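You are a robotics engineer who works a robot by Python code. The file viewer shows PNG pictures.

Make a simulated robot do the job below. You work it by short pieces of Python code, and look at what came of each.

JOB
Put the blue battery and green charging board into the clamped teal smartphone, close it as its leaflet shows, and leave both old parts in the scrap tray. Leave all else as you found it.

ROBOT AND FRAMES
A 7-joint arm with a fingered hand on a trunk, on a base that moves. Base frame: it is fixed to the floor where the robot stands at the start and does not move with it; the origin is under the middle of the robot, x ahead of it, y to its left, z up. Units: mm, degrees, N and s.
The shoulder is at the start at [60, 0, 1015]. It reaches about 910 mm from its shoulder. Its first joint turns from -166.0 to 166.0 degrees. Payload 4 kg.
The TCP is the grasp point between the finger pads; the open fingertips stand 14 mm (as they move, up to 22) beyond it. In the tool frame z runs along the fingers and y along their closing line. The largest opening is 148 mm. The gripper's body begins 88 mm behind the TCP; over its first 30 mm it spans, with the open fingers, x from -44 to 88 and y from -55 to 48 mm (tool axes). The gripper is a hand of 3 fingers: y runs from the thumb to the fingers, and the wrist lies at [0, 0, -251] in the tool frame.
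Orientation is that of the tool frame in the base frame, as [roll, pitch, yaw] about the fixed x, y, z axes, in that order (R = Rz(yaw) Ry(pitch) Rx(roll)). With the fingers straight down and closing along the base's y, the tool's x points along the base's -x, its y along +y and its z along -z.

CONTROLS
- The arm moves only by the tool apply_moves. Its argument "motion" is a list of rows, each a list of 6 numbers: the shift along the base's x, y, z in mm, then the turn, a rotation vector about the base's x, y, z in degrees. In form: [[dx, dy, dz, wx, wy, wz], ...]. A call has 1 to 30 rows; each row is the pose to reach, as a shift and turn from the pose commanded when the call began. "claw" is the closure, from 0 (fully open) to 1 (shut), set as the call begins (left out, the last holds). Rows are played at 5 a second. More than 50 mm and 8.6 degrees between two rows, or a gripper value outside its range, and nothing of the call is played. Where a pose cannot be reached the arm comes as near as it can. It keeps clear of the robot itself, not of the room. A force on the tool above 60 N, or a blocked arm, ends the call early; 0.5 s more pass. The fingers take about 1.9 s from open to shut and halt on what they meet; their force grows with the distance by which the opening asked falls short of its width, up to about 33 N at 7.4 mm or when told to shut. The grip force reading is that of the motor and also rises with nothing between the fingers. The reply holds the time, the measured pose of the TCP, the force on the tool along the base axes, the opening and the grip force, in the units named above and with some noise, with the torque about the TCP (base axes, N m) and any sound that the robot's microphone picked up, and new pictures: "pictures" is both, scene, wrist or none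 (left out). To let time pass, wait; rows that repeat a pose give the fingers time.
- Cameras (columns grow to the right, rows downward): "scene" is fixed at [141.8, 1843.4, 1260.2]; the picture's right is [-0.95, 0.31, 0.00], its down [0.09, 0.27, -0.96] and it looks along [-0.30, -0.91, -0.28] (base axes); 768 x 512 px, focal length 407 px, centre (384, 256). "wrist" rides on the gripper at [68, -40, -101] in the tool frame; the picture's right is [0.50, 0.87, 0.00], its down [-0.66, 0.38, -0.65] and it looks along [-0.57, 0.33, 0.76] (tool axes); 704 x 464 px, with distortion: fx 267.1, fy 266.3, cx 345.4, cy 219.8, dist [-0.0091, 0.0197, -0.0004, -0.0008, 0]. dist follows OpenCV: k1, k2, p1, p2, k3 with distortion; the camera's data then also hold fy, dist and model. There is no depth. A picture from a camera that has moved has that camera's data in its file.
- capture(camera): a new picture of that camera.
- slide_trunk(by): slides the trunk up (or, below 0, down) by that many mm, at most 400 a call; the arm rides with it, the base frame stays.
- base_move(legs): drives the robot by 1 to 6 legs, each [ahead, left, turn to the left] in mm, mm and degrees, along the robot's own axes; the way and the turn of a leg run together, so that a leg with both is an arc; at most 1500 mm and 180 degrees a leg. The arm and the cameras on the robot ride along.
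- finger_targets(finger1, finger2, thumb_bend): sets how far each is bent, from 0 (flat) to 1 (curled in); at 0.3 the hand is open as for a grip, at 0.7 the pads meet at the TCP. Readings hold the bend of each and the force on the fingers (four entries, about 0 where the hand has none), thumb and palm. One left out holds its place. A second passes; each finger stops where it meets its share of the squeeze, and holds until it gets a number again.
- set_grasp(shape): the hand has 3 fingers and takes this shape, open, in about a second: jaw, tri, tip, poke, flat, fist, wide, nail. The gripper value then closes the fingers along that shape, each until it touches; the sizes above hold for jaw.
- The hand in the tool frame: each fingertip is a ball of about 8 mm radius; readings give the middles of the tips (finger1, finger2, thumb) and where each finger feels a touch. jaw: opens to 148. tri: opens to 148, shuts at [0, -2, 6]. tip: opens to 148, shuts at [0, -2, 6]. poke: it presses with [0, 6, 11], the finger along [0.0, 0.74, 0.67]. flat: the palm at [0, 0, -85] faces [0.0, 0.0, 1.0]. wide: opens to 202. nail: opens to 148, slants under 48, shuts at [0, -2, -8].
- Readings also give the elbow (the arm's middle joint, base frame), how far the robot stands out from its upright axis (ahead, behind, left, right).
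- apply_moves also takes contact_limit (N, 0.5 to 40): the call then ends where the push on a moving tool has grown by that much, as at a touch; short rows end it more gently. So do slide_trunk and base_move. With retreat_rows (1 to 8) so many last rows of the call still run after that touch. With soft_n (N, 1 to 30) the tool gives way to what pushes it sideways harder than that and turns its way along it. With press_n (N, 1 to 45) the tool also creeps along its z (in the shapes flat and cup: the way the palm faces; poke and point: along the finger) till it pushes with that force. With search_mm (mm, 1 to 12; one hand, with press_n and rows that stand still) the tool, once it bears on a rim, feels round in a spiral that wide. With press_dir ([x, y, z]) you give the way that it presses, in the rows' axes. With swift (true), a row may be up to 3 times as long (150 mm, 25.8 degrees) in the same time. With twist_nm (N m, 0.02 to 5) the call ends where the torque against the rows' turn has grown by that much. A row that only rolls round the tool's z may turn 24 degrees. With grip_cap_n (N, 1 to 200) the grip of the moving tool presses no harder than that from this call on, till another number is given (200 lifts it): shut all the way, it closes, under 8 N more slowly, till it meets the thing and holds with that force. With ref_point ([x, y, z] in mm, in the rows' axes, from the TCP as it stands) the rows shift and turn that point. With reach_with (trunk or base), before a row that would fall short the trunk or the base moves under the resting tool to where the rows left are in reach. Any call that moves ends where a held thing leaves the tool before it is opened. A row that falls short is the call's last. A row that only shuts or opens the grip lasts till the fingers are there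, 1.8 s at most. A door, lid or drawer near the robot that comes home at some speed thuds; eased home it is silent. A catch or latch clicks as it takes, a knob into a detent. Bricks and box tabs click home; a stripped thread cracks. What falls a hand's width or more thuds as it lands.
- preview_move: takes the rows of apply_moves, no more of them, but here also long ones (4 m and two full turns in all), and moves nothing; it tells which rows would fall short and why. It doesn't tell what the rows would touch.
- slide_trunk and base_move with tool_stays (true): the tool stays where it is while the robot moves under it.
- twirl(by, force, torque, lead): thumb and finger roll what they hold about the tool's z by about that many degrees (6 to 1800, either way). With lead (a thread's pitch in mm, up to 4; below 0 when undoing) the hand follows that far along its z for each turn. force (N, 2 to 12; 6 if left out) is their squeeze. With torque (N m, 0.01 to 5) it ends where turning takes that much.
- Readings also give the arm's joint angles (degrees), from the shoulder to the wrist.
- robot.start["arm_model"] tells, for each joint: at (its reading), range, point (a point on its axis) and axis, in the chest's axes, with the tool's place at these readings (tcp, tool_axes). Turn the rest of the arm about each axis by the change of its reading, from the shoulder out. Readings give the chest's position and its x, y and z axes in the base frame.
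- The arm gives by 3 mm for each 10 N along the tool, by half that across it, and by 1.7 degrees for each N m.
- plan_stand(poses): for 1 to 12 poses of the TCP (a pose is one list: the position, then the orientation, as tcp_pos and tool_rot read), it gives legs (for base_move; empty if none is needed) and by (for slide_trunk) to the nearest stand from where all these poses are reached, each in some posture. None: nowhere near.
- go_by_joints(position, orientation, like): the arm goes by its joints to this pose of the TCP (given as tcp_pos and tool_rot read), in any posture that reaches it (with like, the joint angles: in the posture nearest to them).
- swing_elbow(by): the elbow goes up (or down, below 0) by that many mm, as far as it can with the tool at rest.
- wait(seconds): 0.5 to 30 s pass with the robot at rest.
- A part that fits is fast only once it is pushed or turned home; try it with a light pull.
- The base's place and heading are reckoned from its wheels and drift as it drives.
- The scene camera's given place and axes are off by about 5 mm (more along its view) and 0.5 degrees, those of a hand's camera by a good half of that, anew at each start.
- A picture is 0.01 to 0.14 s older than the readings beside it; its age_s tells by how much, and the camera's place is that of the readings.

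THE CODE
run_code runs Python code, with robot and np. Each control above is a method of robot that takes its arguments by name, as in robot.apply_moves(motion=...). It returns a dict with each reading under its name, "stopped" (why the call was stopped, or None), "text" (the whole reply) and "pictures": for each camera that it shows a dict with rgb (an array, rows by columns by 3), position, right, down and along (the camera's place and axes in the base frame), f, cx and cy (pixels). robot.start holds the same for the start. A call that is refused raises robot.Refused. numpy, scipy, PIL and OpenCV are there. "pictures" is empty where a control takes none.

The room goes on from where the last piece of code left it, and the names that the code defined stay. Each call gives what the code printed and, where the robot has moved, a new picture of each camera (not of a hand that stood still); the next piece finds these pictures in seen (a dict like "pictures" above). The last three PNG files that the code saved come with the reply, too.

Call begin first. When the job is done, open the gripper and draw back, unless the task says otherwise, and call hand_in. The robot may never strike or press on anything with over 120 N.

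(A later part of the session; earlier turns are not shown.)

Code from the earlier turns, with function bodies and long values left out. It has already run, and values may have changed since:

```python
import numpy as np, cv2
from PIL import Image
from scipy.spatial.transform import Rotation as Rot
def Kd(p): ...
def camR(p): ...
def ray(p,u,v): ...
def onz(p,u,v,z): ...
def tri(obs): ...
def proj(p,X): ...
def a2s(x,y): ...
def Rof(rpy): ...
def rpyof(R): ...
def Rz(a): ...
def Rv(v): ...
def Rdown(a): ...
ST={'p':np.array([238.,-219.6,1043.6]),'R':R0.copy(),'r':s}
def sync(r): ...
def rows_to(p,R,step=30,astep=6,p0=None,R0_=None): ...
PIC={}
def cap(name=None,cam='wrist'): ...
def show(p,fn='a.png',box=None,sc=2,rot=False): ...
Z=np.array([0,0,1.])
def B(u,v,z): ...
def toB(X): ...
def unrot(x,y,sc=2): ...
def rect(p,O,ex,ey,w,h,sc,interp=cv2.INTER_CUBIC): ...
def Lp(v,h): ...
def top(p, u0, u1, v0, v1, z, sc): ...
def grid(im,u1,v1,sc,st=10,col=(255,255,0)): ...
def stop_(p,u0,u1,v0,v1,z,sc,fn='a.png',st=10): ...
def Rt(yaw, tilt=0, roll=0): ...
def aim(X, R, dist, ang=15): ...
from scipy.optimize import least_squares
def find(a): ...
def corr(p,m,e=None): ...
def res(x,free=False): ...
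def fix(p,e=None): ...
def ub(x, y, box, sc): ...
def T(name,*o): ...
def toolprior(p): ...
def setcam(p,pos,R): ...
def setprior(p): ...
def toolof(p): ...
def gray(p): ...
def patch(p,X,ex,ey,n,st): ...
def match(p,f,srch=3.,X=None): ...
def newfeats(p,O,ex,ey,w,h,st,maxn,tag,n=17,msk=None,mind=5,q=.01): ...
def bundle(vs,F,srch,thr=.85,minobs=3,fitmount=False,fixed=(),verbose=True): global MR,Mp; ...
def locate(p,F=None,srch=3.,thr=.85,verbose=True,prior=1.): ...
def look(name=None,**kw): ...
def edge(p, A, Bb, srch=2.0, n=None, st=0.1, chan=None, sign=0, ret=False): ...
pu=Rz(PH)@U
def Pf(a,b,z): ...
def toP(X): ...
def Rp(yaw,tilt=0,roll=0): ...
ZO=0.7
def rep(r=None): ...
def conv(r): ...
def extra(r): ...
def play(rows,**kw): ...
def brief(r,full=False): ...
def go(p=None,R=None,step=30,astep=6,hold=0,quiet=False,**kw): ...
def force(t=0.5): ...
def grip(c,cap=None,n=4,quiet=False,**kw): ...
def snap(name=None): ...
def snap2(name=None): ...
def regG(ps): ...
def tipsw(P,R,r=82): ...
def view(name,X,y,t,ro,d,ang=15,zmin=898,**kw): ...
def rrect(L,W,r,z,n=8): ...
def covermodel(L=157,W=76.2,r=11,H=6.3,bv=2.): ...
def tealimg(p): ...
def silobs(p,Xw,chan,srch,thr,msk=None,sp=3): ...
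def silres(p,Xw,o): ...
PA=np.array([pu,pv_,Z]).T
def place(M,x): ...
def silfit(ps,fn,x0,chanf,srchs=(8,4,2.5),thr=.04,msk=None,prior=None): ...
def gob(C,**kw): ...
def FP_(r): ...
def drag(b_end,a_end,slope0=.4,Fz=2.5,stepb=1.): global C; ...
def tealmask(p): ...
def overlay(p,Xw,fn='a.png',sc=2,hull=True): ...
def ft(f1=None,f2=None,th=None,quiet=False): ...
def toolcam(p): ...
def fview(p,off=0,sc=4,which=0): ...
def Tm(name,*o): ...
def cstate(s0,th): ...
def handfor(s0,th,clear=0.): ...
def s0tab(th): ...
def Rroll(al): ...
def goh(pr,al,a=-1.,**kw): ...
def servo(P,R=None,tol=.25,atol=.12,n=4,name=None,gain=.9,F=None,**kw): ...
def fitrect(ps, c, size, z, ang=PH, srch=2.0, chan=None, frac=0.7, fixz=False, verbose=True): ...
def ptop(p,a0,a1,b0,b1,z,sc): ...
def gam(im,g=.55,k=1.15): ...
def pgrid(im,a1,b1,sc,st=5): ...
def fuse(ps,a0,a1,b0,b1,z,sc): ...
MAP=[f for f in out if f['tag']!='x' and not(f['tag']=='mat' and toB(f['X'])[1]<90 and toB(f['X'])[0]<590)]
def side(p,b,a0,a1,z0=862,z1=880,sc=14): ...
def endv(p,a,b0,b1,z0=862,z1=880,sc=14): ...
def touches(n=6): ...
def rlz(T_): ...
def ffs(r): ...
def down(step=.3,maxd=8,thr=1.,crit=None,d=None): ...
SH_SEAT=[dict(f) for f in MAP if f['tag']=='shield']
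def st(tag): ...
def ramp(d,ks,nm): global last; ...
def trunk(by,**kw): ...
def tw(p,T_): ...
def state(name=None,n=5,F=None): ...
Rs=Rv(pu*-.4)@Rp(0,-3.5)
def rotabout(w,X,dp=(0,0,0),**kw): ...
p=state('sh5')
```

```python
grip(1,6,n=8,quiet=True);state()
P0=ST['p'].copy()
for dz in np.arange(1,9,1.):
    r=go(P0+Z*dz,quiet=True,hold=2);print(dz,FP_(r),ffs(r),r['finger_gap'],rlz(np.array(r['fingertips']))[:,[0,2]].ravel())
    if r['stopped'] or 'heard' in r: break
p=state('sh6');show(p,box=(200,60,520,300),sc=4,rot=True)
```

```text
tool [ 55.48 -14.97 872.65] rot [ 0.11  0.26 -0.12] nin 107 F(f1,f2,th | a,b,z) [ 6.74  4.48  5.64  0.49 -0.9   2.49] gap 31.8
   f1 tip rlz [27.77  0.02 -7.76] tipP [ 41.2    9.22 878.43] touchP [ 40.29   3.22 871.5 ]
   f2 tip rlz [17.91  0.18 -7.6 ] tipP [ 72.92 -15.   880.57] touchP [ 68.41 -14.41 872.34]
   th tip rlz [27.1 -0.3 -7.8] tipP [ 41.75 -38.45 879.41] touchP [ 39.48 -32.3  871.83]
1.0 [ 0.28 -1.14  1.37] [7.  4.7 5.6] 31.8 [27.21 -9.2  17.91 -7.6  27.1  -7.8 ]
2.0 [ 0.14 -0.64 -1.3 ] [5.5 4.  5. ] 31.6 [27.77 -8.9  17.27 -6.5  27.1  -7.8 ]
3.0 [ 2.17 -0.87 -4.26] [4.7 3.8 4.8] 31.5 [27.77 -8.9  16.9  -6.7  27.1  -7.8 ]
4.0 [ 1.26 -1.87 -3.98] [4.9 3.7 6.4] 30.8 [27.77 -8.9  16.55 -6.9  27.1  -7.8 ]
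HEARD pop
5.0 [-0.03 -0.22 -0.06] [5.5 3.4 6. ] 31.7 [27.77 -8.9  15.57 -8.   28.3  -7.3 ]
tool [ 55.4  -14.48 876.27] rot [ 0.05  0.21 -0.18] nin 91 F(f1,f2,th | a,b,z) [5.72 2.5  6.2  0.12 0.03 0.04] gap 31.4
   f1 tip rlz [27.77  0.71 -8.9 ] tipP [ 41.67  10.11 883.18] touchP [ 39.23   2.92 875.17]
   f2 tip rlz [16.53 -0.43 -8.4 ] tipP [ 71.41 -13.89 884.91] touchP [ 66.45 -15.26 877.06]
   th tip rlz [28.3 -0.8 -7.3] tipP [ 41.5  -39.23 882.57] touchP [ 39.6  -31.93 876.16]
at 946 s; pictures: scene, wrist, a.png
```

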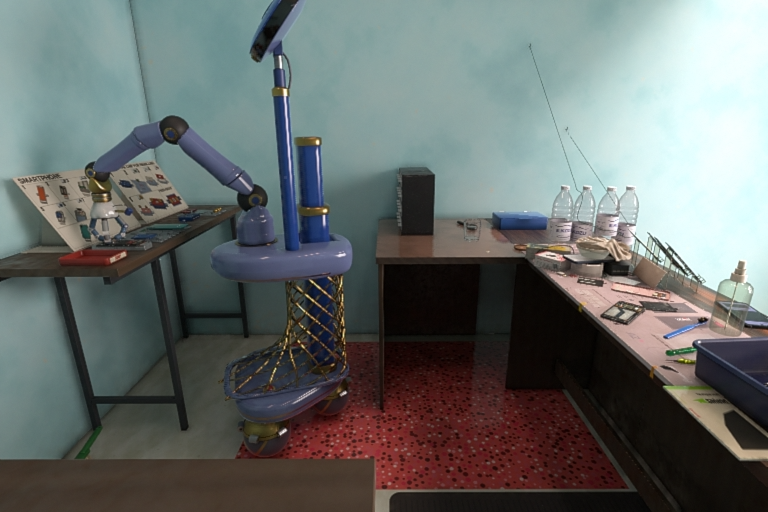

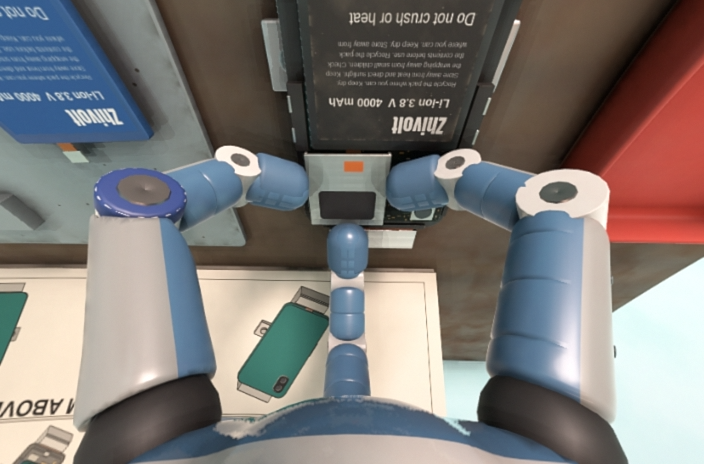

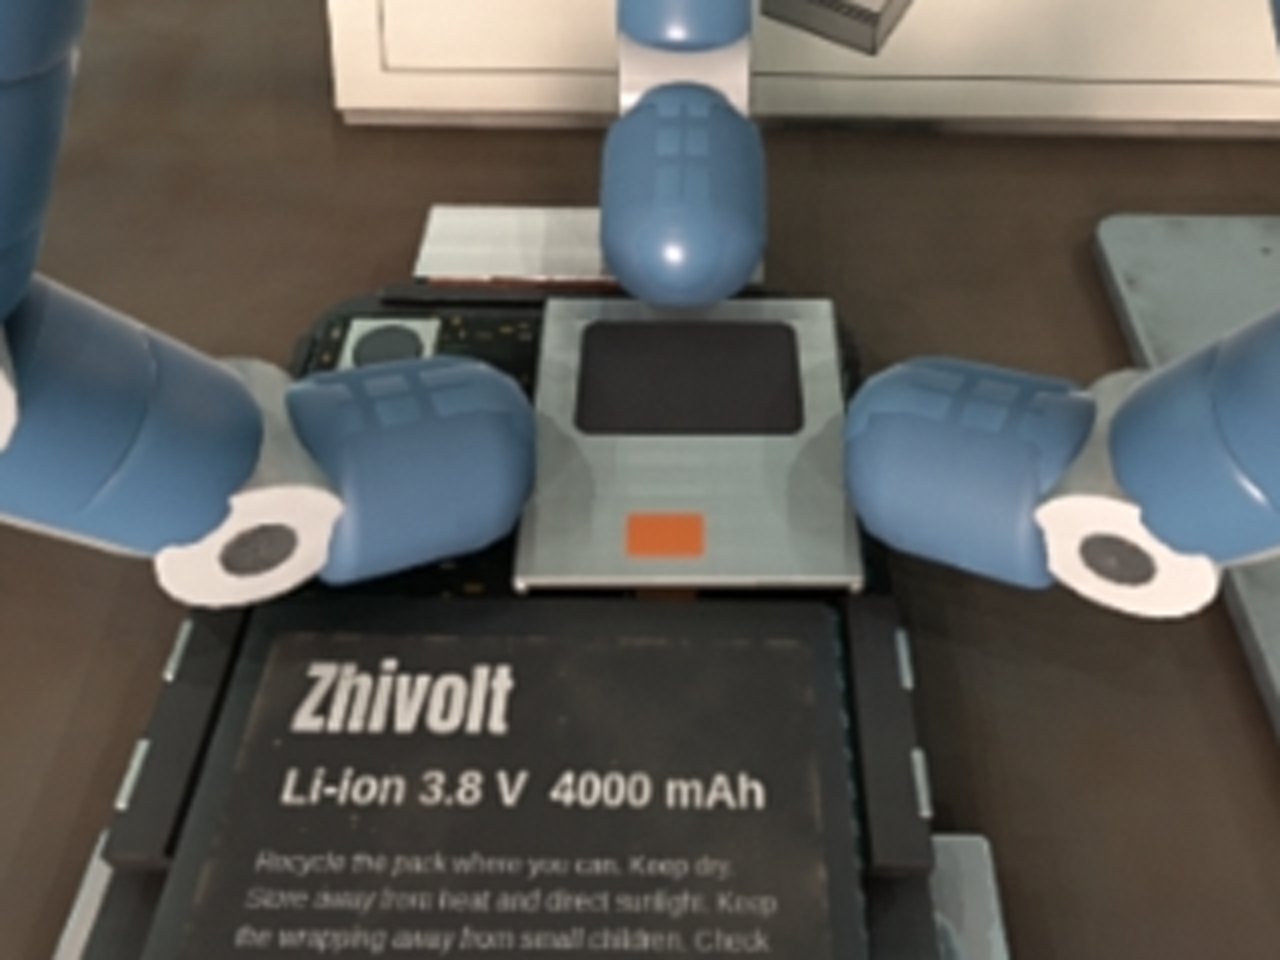

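```python
MAP=[f for f in MAP if f['tag']!='shield']
def xf(f,c,x):
    R=PA@Rof(x[3:6])@PA.T;g=dict(f);g['X']=c+PA@x[:3]+R@(f['X']-c)
    for k in('ex','ey','n'): g[k]=R@f[k]
    return g
def track(ps,Fs,c,x0,srchs=(4,2,1.2),thr=.8,prior=(.05,.05,.1,.1,.1,.05),verbose=True):
    ps=ps if isinstance(ps,list) else [ps];x0=np.array(x0,float);x=x0.copy();e=np.zeros(0)
    for sr in srchs:
        O=[]
        for p in ps:
            X=[];uv=[]
            for f in Fs:
                m=match(p,xf(f,c,x),sr)
                if m and m[1]>thr: X.append(f['X']-c);uv.append(m[0])
            if X: O.append((p,np.array(X),np.array(uv)))
        if not O: print('track: none');return x
        def rs(y):
            R=PA@Rof(y[3:6])@PA.T
            return np.concatenate([((proj(p,c+PA@y[:3]+X@R.T)-uv)/.2).ravel() for p,X,uv in O]+[(y-x0)*np.array(prior)])
        s_=least_squares(rs,x,loss='cauchy',f_scale=max(1,sr/1.2));x=s_.x;e=np.abs(s_.fun[:-6])*.2
    if verbose: print('track d(a,b,z,rx,ry,rz)',x,'n',len(e)//2,'med',np.median(e).round(2))
    return x
def inhand(p,c,x): return p['R'].T@(c+PA@x[:3]-p['t']),p['R'].T@PA@Rof(x[3:6])
def predict(t,R,c,H): return np.r_[(t+R@H[0]-c)@PA,rpyof(PA.T@R@H[1])]
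SHc=Pf(48.75,-14.65,873.6)
x=track(PIC['sh5'],SH_SEAT,SHc,np.zeros(6))
x=track(PIC['sh6'],SH_SEAT,SHc,[-1,0,3,0,-2,0]);H=inhand(PIC['sh6'],SHc,x);print(H[0])
grip(1,4,n=2,quiet=True)
go(ST['p']+Z*12,step=3,hold=2)
p=state('sh7');x=track(p,SH_SEAT,SHc,predict(p['t'],p['R'],SHc,H));H=inhand(p,SHc,x);print(H[0]);show(p,box=(200,60,520,300),sc=4,rot=True)
```

```text
track d(a,b,z,rx,ry,rz) [ 0.31 -0.02 -0.34  0.42 -0.64  0.05] n 14 med 0.14
track d(a,b,z,rx,ry,rz) [-1.2   0.39  2.89 -0.63 -2.77  0.39] n 14 med 0.07
[ 6.89 -3.73 -0.68]
t 947.7 P [ 55.55 -14.16 889.41] F [0.21, -0.08, 0.04] gap 31.6 gf 3.9
tool [ 56.28 -14.5  888.57] rot [ 0.05  0.18 -0.2 ] nin 103 F(f1,f2,th | a,b,z) [ 4.1   1.2   4.36 -0.12 -0.07 -0.13] gap 31.6
   f1 tip rlz [27.77  0.71 -8.9 ] tipP [ 42.56  10.09 895.47] touchP [ 40.65   2.47 887.76]
   f2 tip rlz [16.77 -0.25 -8.5 ] tipP [ 72.52 -14.1  897.33] touchP [ 67.98 -14.36 889.36]
   th tip rlz [28.3 -0.8 -7.3] tipP [ 42.37 -39.25 894.86] touchP [ 40.17 -31.7  887.28]
track d(a,b,z,rx,ry,rz) [-0.2   0.21 15.16  0.45 -2.08 -0.08] n 12 med 0.05
[ 6.7  -3.81 -0.65]
at 951 s; pictures: scene, wrist, a.png
```

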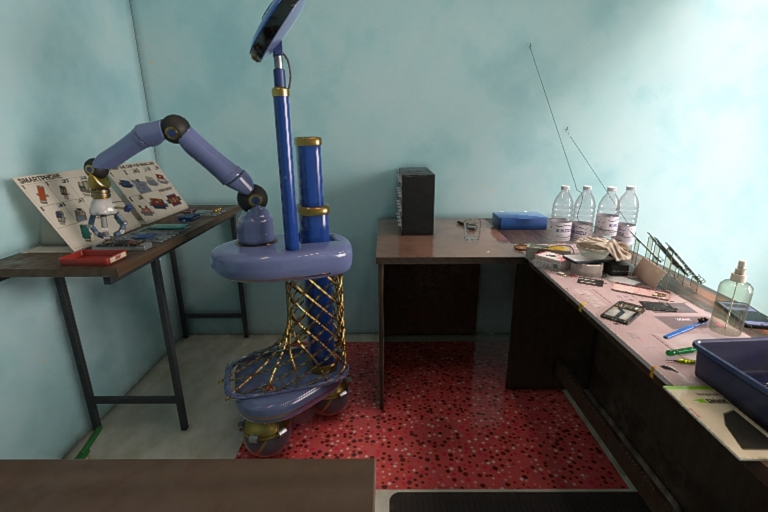

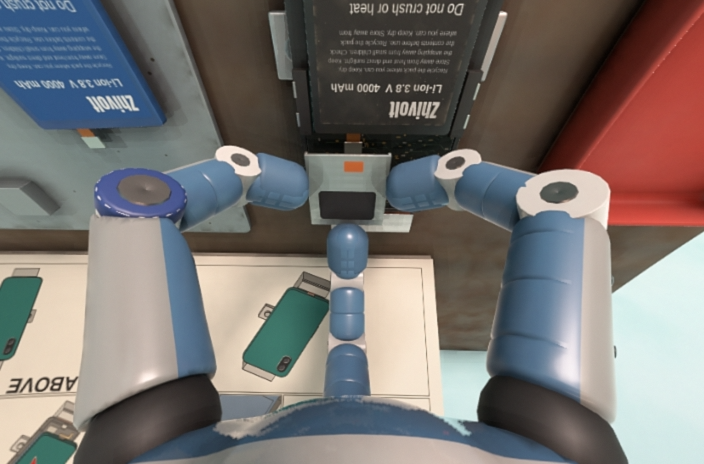

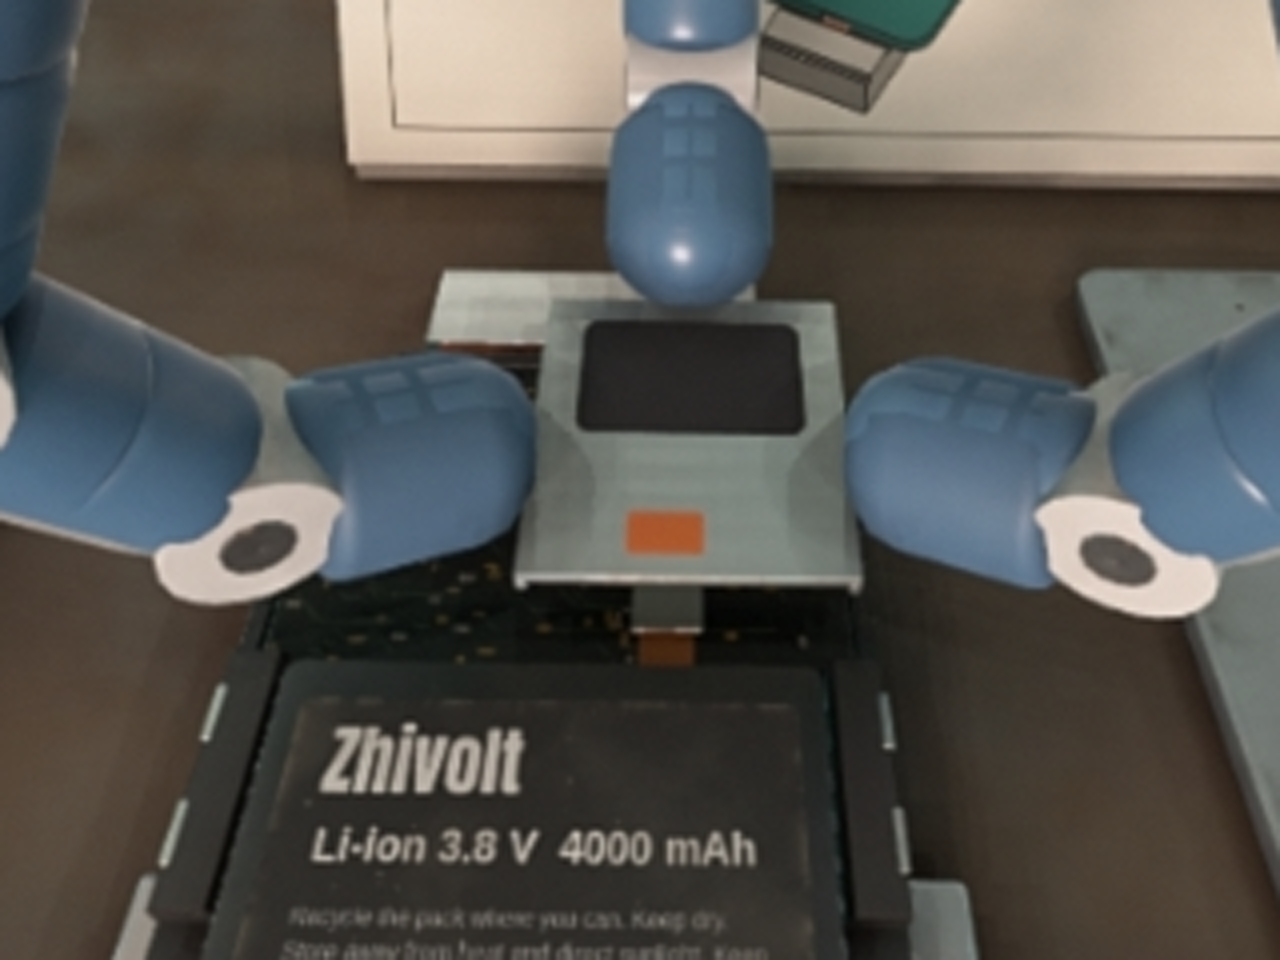

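```python
def toolfor(c,x,H):
    R=PA@Rof(x[3:6])@H[1].T;return c+PA@np.array(x[:3])-R@H[0],R
sq=toP(B(602,141.9,860));xs=np.r_[sq[0]-48.75,sq[1]+14.65,0,0,0,60]
go(ST['p']+Z*8,quiet=True)
go(*toolfor(SHc,xs+[-25,0,22,0,0,0],H),step=12,astep=3,hold=2)
go(*toolfor(SHc,xs+[0,0,-3,0,0,0],H),step=5,hold=2)
p=look('sh8');x=track(p,SH_SEAT,SHc,predict(p['t'],p['R'],SHc,H));H=inhand(p,SHc,x);print(H[0],xs)
P,R=toolfor(SHc,xs+[0,0,-8,0,0,0],H);go(ST['p']+P-p['t'],R@p['R'].T@ST['R'],step=3,hold=2)
r=down(.7,10,crit=lambda r:r['mean force'][2]>.9)
p=state('sh9');x=track(p,SH_SEAT,SHc,predict(p['t'],p['R'],SHc,H));show(p,box=(200,60,520,300),sc=4,rot=True)
```

```text
t 955.9 P [  60.14 -206.29  893.25] F [0.22, 0.29, -0.06] gap 31.6 gf 4.5
t 958.0 P [  86.99 -206.46  868.95] F [0.41, 0.08, -0.02] gap 31.6 gf 4.2
loc n 29 18 med 0.31 dx [-0.89  0.35  0.36  0.03 -0.02  0.05] tool [605.81 148.1  868.7 ] -cmd [-0.05 -0.5  -1.43] [ 0.02 -0.05 -0.21]
track d(a,b,z,rx,ry,rz) [  32.86 -199.03   -4.48   -0.05   -0.47   59.93] n 13 med 0.08
[ 6.8  -3.85 -0.61] [  33.   -198.48    0.      0.      0.     60.  ]
t 959.4 P [  85.5  -205.48  866.15] F [0.04, -0.12, 0.06] gap 31.6 gf 4.4
tool [  86.1  -206.87  861.03] rot [-0.19  0.12 -0.31] nin 17 F(f1,f2,th | a,b,z) [ 4.4   1.28  4.74  0.05 -0.11  1.75] gap 31.7
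   f1 tip rlz [28.08 -0.16 -8.9 ] tipP [  57.78 -206.89  868.42] touchP [  63.44 -211.58  860.5 ]
   f2 tip rlz [15.89  0.28 -8.2 ] tipP [  94.1  -193.24  868.7 ] touchP [  92.38 -197.31  861.45]
   th tip rlz [28.3 -0.8 -7.3] tipP [ 100.64 -231.    868.15] touchP [  93.14 -229.    861.58]
track d(a,b,z,rx,ry,rz) [  33.33 -198.92  -11.81    0.08   -0.7    59.95] n 13 med 0.11
at 967 s; pictures: scene, wrist, a.png
```

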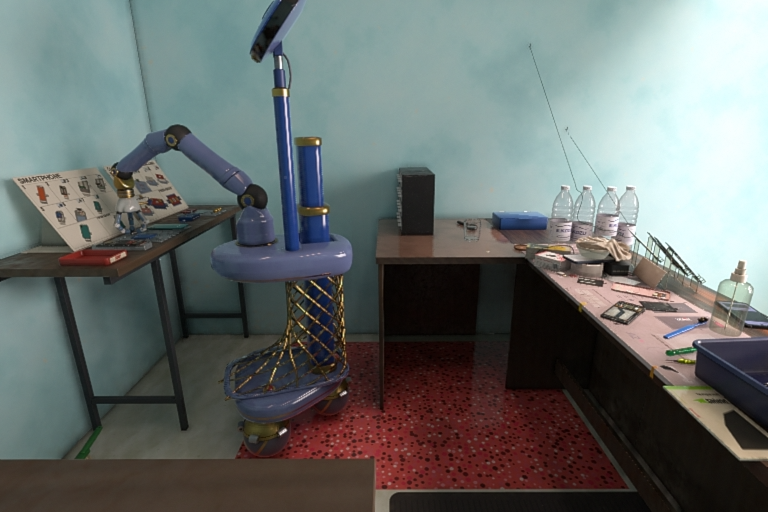

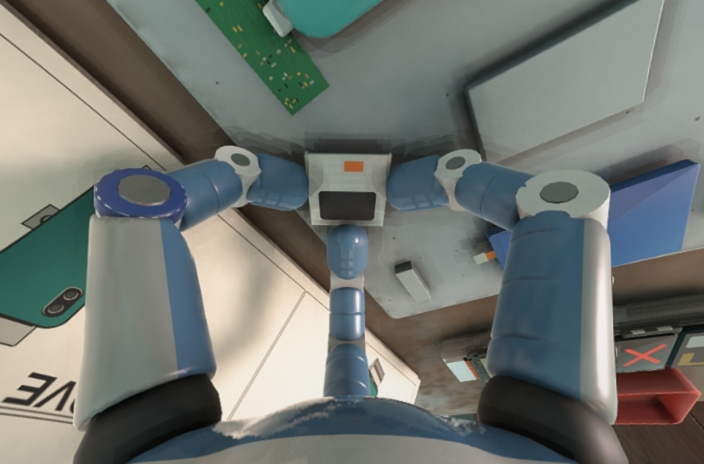

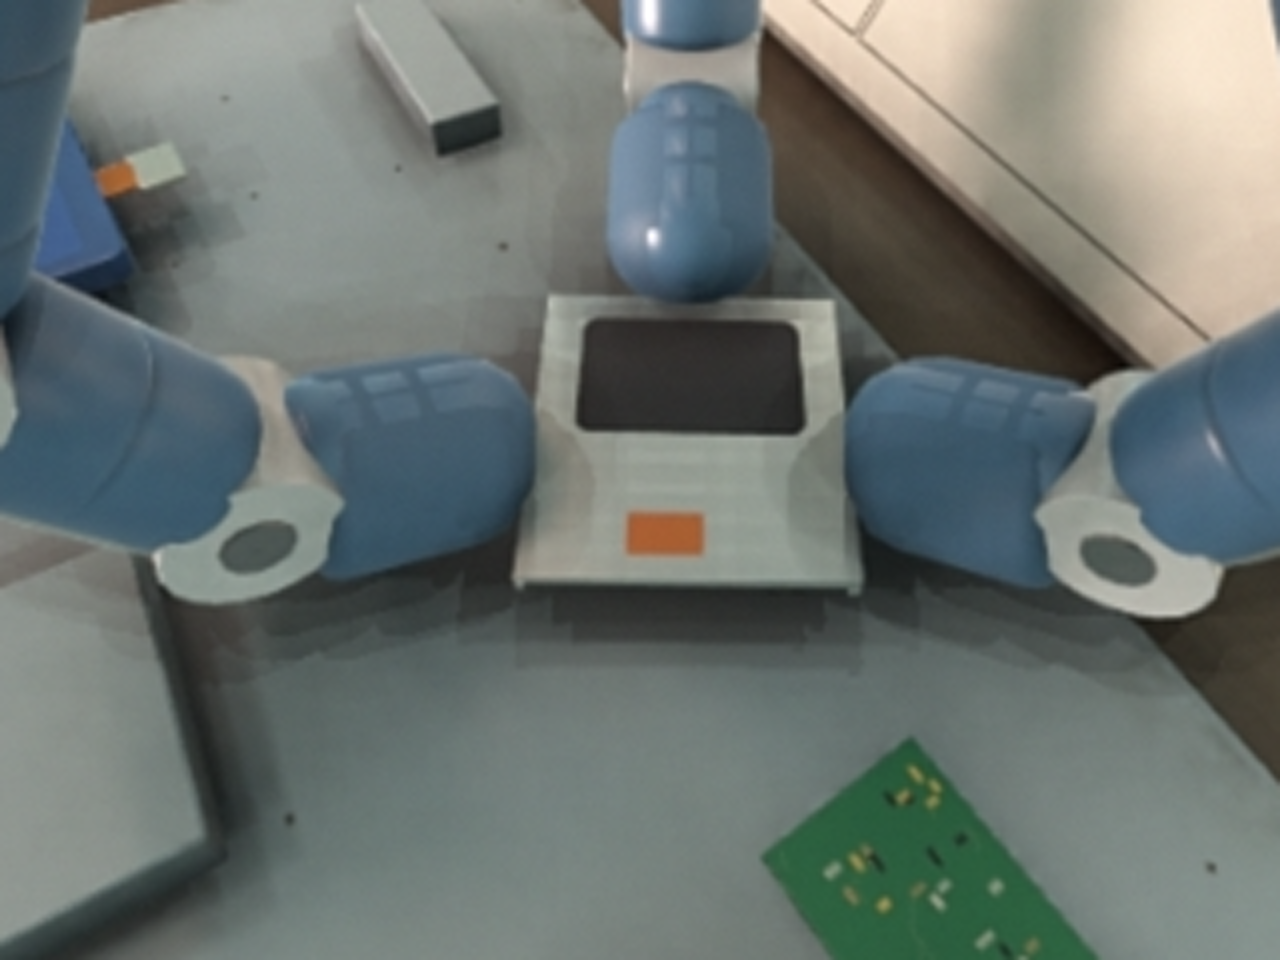

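```python
import inspect
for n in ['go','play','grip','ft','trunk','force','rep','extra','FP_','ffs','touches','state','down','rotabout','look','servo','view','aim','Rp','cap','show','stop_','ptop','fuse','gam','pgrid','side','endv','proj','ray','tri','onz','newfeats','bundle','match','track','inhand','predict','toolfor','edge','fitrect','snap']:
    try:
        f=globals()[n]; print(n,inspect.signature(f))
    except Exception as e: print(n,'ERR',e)
state('now')
print(type(MAP),len(MAP), MAP[0].keys() if isinstance(MAP[0],dict) else type(MAP[0]))
print(list(PIC.keys())[-40:])
```

```text
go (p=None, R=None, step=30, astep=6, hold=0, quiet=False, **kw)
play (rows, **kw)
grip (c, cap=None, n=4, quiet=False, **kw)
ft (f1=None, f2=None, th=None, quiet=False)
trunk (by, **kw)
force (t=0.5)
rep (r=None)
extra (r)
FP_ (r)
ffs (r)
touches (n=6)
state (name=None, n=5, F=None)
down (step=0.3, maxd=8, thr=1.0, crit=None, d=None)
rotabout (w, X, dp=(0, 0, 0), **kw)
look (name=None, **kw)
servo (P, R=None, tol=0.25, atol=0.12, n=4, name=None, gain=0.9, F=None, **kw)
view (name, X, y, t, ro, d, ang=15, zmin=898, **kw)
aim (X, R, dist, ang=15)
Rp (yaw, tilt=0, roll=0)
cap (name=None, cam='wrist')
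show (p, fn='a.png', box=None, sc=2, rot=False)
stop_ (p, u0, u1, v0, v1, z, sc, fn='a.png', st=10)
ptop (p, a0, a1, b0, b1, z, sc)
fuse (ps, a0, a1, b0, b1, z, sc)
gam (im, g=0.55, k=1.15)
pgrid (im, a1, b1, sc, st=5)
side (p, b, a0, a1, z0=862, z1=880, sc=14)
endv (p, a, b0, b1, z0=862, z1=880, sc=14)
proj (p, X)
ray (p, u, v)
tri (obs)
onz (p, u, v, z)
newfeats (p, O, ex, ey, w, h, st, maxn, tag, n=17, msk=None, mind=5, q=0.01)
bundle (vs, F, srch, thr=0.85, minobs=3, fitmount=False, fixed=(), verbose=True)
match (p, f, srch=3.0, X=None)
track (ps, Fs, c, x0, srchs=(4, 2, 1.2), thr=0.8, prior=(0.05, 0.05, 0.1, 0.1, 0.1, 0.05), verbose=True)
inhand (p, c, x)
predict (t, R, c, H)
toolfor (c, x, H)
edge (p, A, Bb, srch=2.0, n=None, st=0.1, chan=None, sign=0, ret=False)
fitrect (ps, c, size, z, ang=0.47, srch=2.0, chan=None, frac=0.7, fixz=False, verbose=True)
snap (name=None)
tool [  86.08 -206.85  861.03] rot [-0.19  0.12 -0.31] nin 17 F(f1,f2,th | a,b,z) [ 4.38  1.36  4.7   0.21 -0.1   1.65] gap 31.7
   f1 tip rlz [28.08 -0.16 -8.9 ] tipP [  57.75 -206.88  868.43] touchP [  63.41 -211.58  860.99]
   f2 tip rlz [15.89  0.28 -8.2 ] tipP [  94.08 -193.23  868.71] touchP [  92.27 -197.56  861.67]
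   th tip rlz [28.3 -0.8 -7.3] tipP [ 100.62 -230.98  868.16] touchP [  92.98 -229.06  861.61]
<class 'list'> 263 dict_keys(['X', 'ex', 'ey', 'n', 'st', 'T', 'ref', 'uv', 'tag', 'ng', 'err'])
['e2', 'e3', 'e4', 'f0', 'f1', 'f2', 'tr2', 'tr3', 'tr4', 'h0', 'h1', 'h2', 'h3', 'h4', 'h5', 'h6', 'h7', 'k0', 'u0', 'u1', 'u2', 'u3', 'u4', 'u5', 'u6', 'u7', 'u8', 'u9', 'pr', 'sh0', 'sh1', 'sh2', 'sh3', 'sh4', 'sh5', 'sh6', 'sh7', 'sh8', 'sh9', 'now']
at 971 s; pictures: scene, wrist
```

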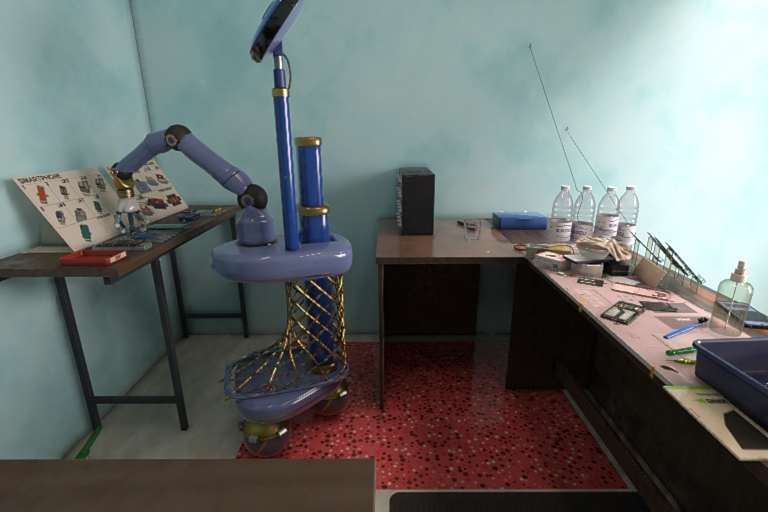

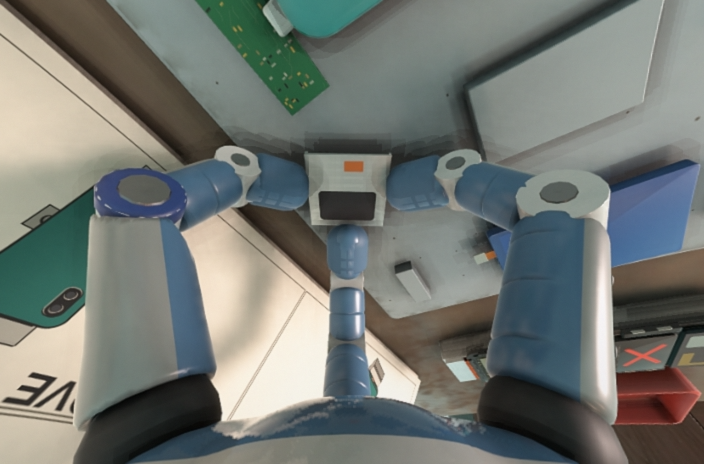

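```python
r=grip(0.7,n=8)
state('sh10')
```

```text
 F [0.17, -0.11, 0.42] T [-0.01, 0.01, 0.04] gap 46.7 gf 0.0 ff [0.1, 0.0, 0.0, 0.0, 0.0, 0.1] tips [[26.6, 14.5, -7.6], [-26.3, 15.0, -7.8], [0.5, -31.2, -8.2]] {}
tool [  86.25 -206.81  860.38] rot [-0.13  0.1  -0.26] nin 15 F(f1,f2,th | a,b,z) [ 0.04  0.02  0.02  0.2   0.02 -0.12] gap 46.7
   f1 tip rlz [30.29 -0.74 -7.6 ] tipP [  55.75 -207.45  866.4 ] touchP [nan nan nan]
   f2 tip rlz [30.28  0.16 -7.8 ] tipP [ 101.37 -180.69  867.84] touchP [nan nan nan]
   th tip rlz [31.2  0.5 -8.2] tipP [ 101.1 -234.1  868.4] touchP [nan nan nan]
at 976 s; pictures: scene, wrist
```

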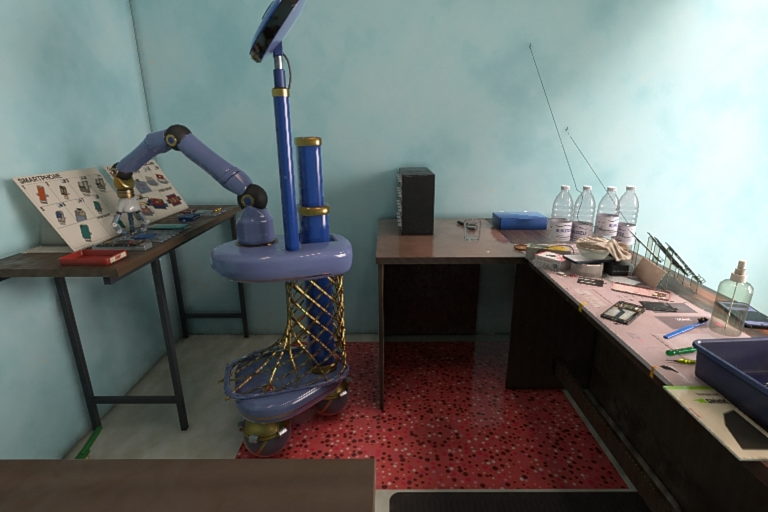

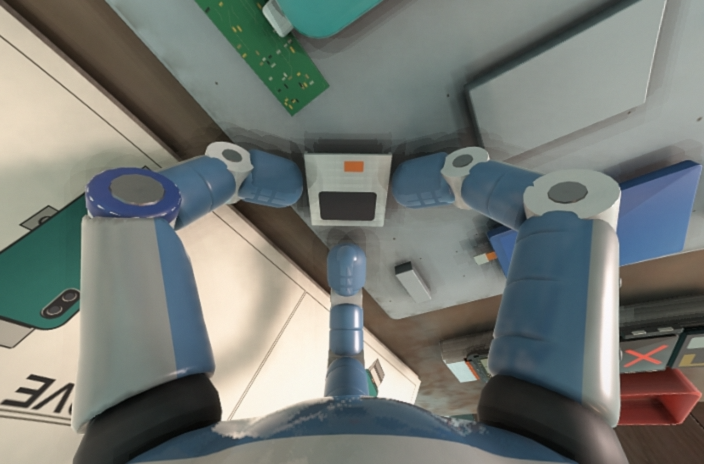

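```python
p0=PIC['sh10']
xs0=track(p0,SH_SEAT,SHc,[33.3,-198.9,-11.8,0.1,-0.7,60])
SH_PICK=dict(t=p0['t'].copy(),R=p0['R'].copy(),x=xs0.copy())
go(ST['p']+Z*12,step=6,hold=1)
p1=look('sh11')
go(ST['p']+Z*25,step=15,hold=2)
p2=look('sh12')
xs=track([p1,p2,p0],SH_SEAT,SHc,xs0)
SH_REST=xs.copy()
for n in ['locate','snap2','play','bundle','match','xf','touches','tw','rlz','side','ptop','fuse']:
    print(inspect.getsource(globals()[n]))
```

```text
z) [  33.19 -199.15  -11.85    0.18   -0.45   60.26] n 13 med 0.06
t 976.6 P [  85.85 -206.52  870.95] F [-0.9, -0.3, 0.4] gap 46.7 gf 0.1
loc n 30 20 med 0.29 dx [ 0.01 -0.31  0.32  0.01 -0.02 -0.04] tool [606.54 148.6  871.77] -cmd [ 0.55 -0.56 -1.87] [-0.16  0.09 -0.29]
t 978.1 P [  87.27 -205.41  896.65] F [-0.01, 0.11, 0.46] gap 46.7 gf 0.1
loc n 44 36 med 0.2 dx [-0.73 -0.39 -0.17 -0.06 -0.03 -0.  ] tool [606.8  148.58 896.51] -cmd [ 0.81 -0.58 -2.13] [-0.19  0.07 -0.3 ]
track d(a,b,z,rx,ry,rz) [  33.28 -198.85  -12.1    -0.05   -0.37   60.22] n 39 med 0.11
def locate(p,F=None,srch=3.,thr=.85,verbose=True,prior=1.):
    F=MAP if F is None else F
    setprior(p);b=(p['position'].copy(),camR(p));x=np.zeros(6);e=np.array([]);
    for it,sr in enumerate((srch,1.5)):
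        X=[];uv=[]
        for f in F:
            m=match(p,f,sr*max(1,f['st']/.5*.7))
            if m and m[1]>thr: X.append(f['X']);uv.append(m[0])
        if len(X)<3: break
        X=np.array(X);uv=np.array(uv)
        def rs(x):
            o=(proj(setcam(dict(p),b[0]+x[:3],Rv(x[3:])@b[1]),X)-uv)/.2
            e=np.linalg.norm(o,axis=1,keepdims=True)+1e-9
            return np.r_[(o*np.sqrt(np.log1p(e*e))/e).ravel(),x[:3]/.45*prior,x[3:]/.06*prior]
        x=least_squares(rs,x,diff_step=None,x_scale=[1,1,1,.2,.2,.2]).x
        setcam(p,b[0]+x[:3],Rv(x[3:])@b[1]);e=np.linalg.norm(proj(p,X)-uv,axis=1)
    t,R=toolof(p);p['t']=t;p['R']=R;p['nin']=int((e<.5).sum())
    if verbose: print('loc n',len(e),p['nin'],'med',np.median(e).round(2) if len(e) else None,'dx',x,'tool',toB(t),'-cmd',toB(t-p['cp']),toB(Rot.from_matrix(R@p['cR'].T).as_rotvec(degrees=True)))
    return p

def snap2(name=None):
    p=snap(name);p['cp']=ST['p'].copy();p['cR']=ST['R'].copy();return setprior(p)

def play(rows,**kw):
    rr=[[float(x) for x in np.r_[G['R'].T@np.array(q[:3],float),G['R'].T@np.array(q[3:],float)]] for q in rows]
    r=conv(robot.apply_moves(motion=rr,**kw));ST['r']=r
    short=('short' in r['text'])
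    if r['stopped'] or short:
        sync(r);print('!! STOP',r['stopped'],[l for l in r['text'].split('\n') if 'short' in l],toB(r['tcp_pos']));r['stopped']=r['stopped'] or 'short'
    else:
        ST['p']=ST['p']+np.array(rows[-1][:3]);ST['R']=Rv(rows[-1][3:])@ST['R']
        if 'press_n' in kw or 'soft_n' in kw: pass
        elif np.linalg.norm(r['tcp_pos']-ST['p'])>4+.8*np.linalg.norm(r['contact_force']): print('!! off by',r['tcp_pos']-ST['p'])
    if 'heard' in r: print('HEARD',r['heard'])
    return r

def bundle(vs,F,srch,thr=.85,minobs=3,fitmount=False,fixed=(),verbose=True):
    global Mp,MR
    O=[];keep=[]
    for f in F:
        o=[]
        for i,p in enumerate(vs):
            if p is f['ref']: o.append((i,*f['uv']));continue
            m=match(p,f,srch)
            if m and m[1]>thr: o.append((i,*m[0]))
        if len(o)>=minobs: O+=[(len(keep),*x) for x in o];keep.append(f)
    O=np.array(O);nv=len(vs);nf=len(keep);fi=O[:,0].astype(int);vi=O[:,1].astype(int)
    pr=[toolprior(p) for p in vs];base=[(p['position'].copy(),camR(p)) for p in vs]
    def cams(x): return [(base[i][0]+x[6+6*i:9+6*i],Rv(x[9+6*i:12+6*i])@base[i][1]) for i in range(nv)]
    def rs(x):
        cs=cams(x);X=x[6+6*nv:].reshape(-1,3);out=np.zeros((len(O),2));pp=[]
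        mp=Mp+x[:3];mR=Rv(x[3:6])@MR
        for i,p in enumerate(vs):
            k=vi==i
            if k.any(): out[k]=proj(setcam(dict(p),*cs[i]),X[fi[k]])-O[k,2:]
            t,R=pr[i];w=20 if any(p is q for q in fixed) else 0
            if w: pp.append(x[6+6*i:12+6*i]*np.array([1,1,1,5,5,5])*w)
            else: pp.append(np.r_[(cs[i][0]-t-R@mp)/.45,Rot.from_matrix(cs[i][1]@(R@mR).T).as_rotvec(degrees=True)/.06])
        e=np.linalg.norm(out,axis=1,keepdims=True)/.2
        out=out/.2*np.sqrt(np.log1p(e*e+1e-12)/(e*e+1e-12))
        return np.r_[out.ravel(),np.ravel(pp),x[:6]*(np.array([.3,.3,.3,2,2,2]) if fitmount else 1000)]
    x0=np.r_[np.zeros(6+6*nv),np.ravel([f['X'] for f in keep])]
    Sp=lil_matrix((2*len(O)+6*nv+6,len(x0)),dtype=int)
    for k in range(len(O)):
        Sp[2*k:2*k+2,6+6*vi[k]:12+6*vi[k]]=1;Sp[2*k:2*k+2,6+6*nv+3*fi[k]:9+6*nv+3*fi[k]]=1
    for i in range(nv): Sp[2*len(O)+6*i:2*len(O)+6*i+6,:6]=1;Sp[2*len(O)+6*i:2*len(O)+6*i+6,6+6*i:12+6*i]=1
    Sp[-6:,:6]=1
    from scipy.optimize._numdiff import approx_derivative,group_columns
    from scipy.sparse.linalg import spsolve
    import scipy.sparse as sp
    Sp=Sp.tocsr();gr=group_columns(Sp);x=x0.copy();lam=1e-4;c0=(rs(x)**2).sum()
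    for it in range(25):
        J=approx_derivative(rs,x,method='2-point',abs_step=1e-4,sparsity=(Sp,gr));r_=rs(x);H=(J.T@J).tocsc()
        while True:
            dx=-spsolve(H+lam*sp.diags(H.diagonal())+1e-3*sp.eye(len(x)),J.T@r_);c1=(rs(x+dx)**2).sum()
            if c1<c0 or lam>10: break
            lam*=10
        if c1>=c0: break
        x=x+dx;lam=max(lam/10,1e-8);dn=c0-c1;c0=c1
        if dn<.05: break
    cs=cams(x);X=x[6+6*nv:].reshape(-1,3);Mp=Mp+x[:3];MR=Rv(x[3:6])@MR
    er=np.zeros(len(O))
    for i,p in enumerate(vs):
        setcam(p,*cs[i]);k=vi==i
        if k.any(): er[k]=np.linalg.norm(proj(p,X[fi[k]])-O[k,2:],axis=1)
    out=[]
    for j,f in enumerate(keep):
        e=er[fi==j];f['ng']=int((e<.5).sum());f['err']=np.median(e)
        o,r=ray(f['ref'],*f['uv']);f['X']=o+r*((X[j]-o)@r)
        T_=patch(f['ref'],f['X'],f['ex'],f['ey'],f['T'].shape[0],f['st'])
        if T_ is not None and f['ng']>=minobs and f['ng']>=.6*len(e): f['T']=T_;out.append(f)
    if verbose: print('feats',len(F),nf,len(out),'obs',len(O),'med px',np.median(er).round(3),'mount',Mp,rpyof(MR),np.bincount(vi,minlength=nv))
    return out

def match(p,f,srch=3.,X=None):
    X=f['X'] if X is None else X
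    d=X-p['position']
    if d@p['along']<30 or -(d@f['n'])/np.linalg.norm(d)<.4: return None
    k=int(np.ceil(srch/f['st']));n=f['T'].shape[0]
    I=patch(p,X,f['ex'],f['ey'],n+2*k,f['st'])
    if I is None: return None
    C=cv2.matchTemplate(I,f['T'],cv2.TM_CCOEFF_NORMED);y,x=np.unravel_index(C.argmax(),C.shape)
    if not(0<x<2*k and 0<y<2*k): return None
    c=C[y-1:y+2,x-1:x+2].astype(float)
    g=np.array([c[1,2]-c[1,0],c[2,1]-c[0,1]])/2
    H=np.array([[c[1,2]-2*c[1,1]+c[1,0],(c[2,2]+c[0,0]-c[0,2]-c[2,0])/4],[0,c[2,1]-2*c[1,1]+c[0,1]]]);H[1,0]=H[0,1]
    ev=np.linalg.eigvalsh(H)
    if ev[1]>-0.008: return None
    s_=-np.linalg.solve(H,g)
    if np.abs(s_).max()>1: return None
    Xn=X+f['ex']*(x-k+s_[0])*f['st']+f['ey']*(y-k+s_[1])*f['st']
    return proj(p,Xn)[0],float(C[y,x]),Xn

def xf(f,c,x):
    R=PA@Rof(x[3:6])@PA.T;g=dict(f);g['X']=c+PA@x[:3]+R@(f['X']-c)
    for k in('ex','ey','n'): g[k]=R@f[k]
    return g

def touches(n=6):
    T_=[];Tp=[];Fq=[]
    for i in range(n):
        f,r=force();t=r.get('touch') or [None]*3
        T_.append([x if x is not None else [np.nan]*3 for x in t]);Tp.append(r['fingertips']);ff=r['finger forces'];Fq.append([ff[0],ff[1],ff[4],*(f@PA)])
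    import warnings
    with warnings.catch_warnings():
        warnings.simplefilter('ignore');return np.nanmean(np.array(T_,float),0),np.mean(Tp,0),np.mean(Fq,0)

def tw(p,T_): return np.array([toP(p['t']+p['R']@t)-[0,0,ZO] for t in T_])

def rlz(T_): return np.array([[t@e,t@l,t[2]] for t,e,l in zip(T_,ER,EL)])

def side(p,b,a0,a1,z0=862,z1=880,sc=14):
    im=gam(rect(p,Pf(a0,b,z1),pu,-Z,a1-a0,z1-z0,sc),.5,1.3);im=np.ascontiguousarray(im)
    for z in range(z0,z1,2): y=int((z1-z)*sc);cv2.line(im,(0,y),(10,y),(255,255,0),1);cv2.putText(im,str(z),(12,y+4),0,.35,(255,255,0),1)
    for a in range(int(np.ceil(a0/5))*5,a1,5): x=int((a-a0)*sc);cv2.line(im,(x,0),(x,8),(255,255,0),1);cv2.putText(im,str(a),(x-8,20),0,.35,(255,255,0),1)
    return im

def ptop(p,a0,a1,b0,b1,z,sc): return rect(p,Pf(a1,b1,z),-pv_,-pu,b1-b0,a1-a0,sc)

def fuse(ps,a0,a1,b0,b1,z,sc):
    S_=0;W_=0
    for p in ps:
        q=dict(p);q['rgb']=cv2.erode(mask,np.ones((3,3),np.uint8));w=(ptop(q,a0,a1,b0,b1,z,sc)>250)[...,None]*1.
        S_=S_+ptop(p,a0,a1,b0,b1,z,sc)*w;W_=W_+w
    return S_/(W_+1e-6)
at 979 s; pictures: scene, wrist
```

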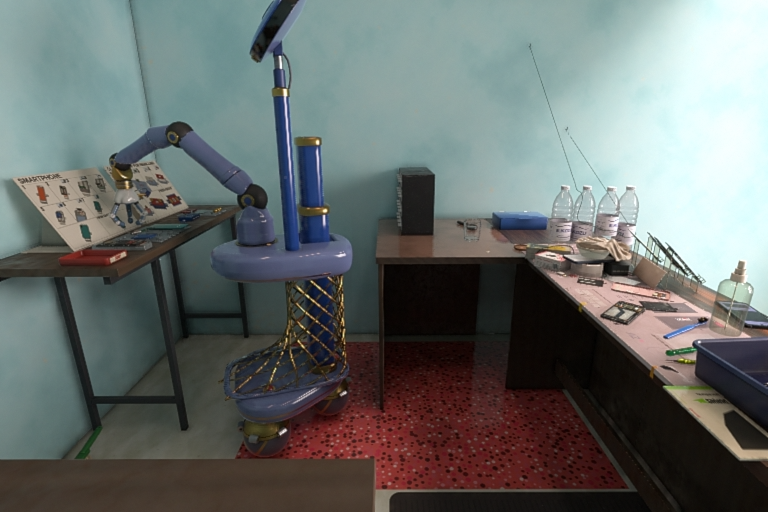

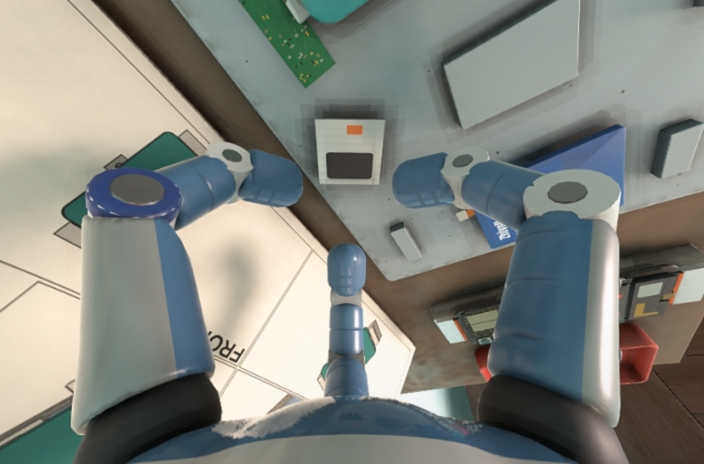

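```python
go(ST['p']+Z*25,quiet=True)
go(Pf(-10,0,930),Rp(0),hold=1)
r=robot.set_grasp(shape='jaw');grip(0,cap=20,n=4,quiet=True)
for n in ['u0','u1','u2','u3','u4','u5','u6','u7','u8','u9']:
    p=PIC[n];print(n,toP(p['t']),toP(p['position']),p['along']@PA)
vs=[]
for i,(X,y,t,ro,d) in enumerate([(Pf(10,0,873),0,0,0,125),(Pf(20,0,873),-90,0,0,125),(Pf(10,0,873),-180,0,0,125),(Pf(10,0,873),90,0,0,125)]):
    vs.append(view('v%d'%i,X,y,t,ro,d,zmin=905))
im=fuse(vs,-85,85,-50,50,873.5,7)
Image.fromarray(pgrid(gam(im.astype(np.uint8)),85,50,7,10)).save('a.png')
```

```text
t 981.8 P [ -9.14  -0.21 930.3 ] F [0.1, 1.1, -0.5] gap 46.7 gf 0.1
u0 [-13.75   0.12 898.74] [-91.01  -0.47 997.8 ] [ 0.65 -0.   -0.76]
u1 [ 61.43  -1.66 898.57] [-15.8   -2.26 997.68] [ 0.65 -0.   -0.76]
u2 [-47.94   1.84 913.34] [-162.58    1.59  964.5 ] [ 0.93 -0.   -0.36]
u3 [-26.48 -25.79 899.2 ] [-65.86  40.54 998.43] [ 0.33 -0.57 -0.76]
u4 [ 53.72 -26.07 900.25] [ 14.35  40.16 999.44] [ 0.33 -0.57 -0.76]
u5 [ 30.67   6.89 913.75] [ 39.74 118.22 971.12] [-0.08 -0.91 -0.41]
u6 [-38.47   7.06 912.41] [-29.31 118.49 969.79] [-0.08 -0.91 -0.41]
u7 [ 54.22   4.86 902.12] [ -5.21 -66.75 986.68] [ 0.5   0.59 -0.63]
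u8 [-36.33   5.86 904.52] [-95.74 -65.68 989.  ] [ 0.5   0.59 -0.63]
u9 [  1.34 -17.43 913.41] [   1.58 -129.26  970.72] [ 0.    0.91 -0.41]
loc n 139 133 med 0.13 dx [ 0.35 -0.    0.62 -0.08 -0.01 -0.01] tool [537.87 354.98 916.14] -cmd [-0.24  0.44  0.33] [-0.1   0.03  0.01]
loc n 172 165 med 0.15 dx [-0.3  -0.16 -0.43  0.02 -0.03  0.01] tool [538.54 343.53 915.33] -cmd [-0.07 -1.37 -0.48] [0.21 0.02 0.03]
loc n 113 105 med 0.18 dx [ 0.13  0.6   0.54  0.01 -0.03 -0.08] tool [519.35 354.13 914.54] -cmd [ 0.46 -0.19 -1.27] [ 0.07 -0.03 -0.11]
!! STOP None ['out of reach, approached as far as the arm can: row 1 (row 1: joint 6, 7 at its end (1 is at the shoulder); short by 10.0 mm and 0.0 degrees)'] [527.29 363.1  924.5 ]
loc n 119 113 med 0.13 dx [-0.15 -0.09  0.62  0.02 -0.02  0.  ] tool [526.76 361.73 924.77] -cmd [-0.54 -1.38  0.27] [ 0.02 -0.    0.01]
at 1002 s; pictures: scene, wrist, a.png
```

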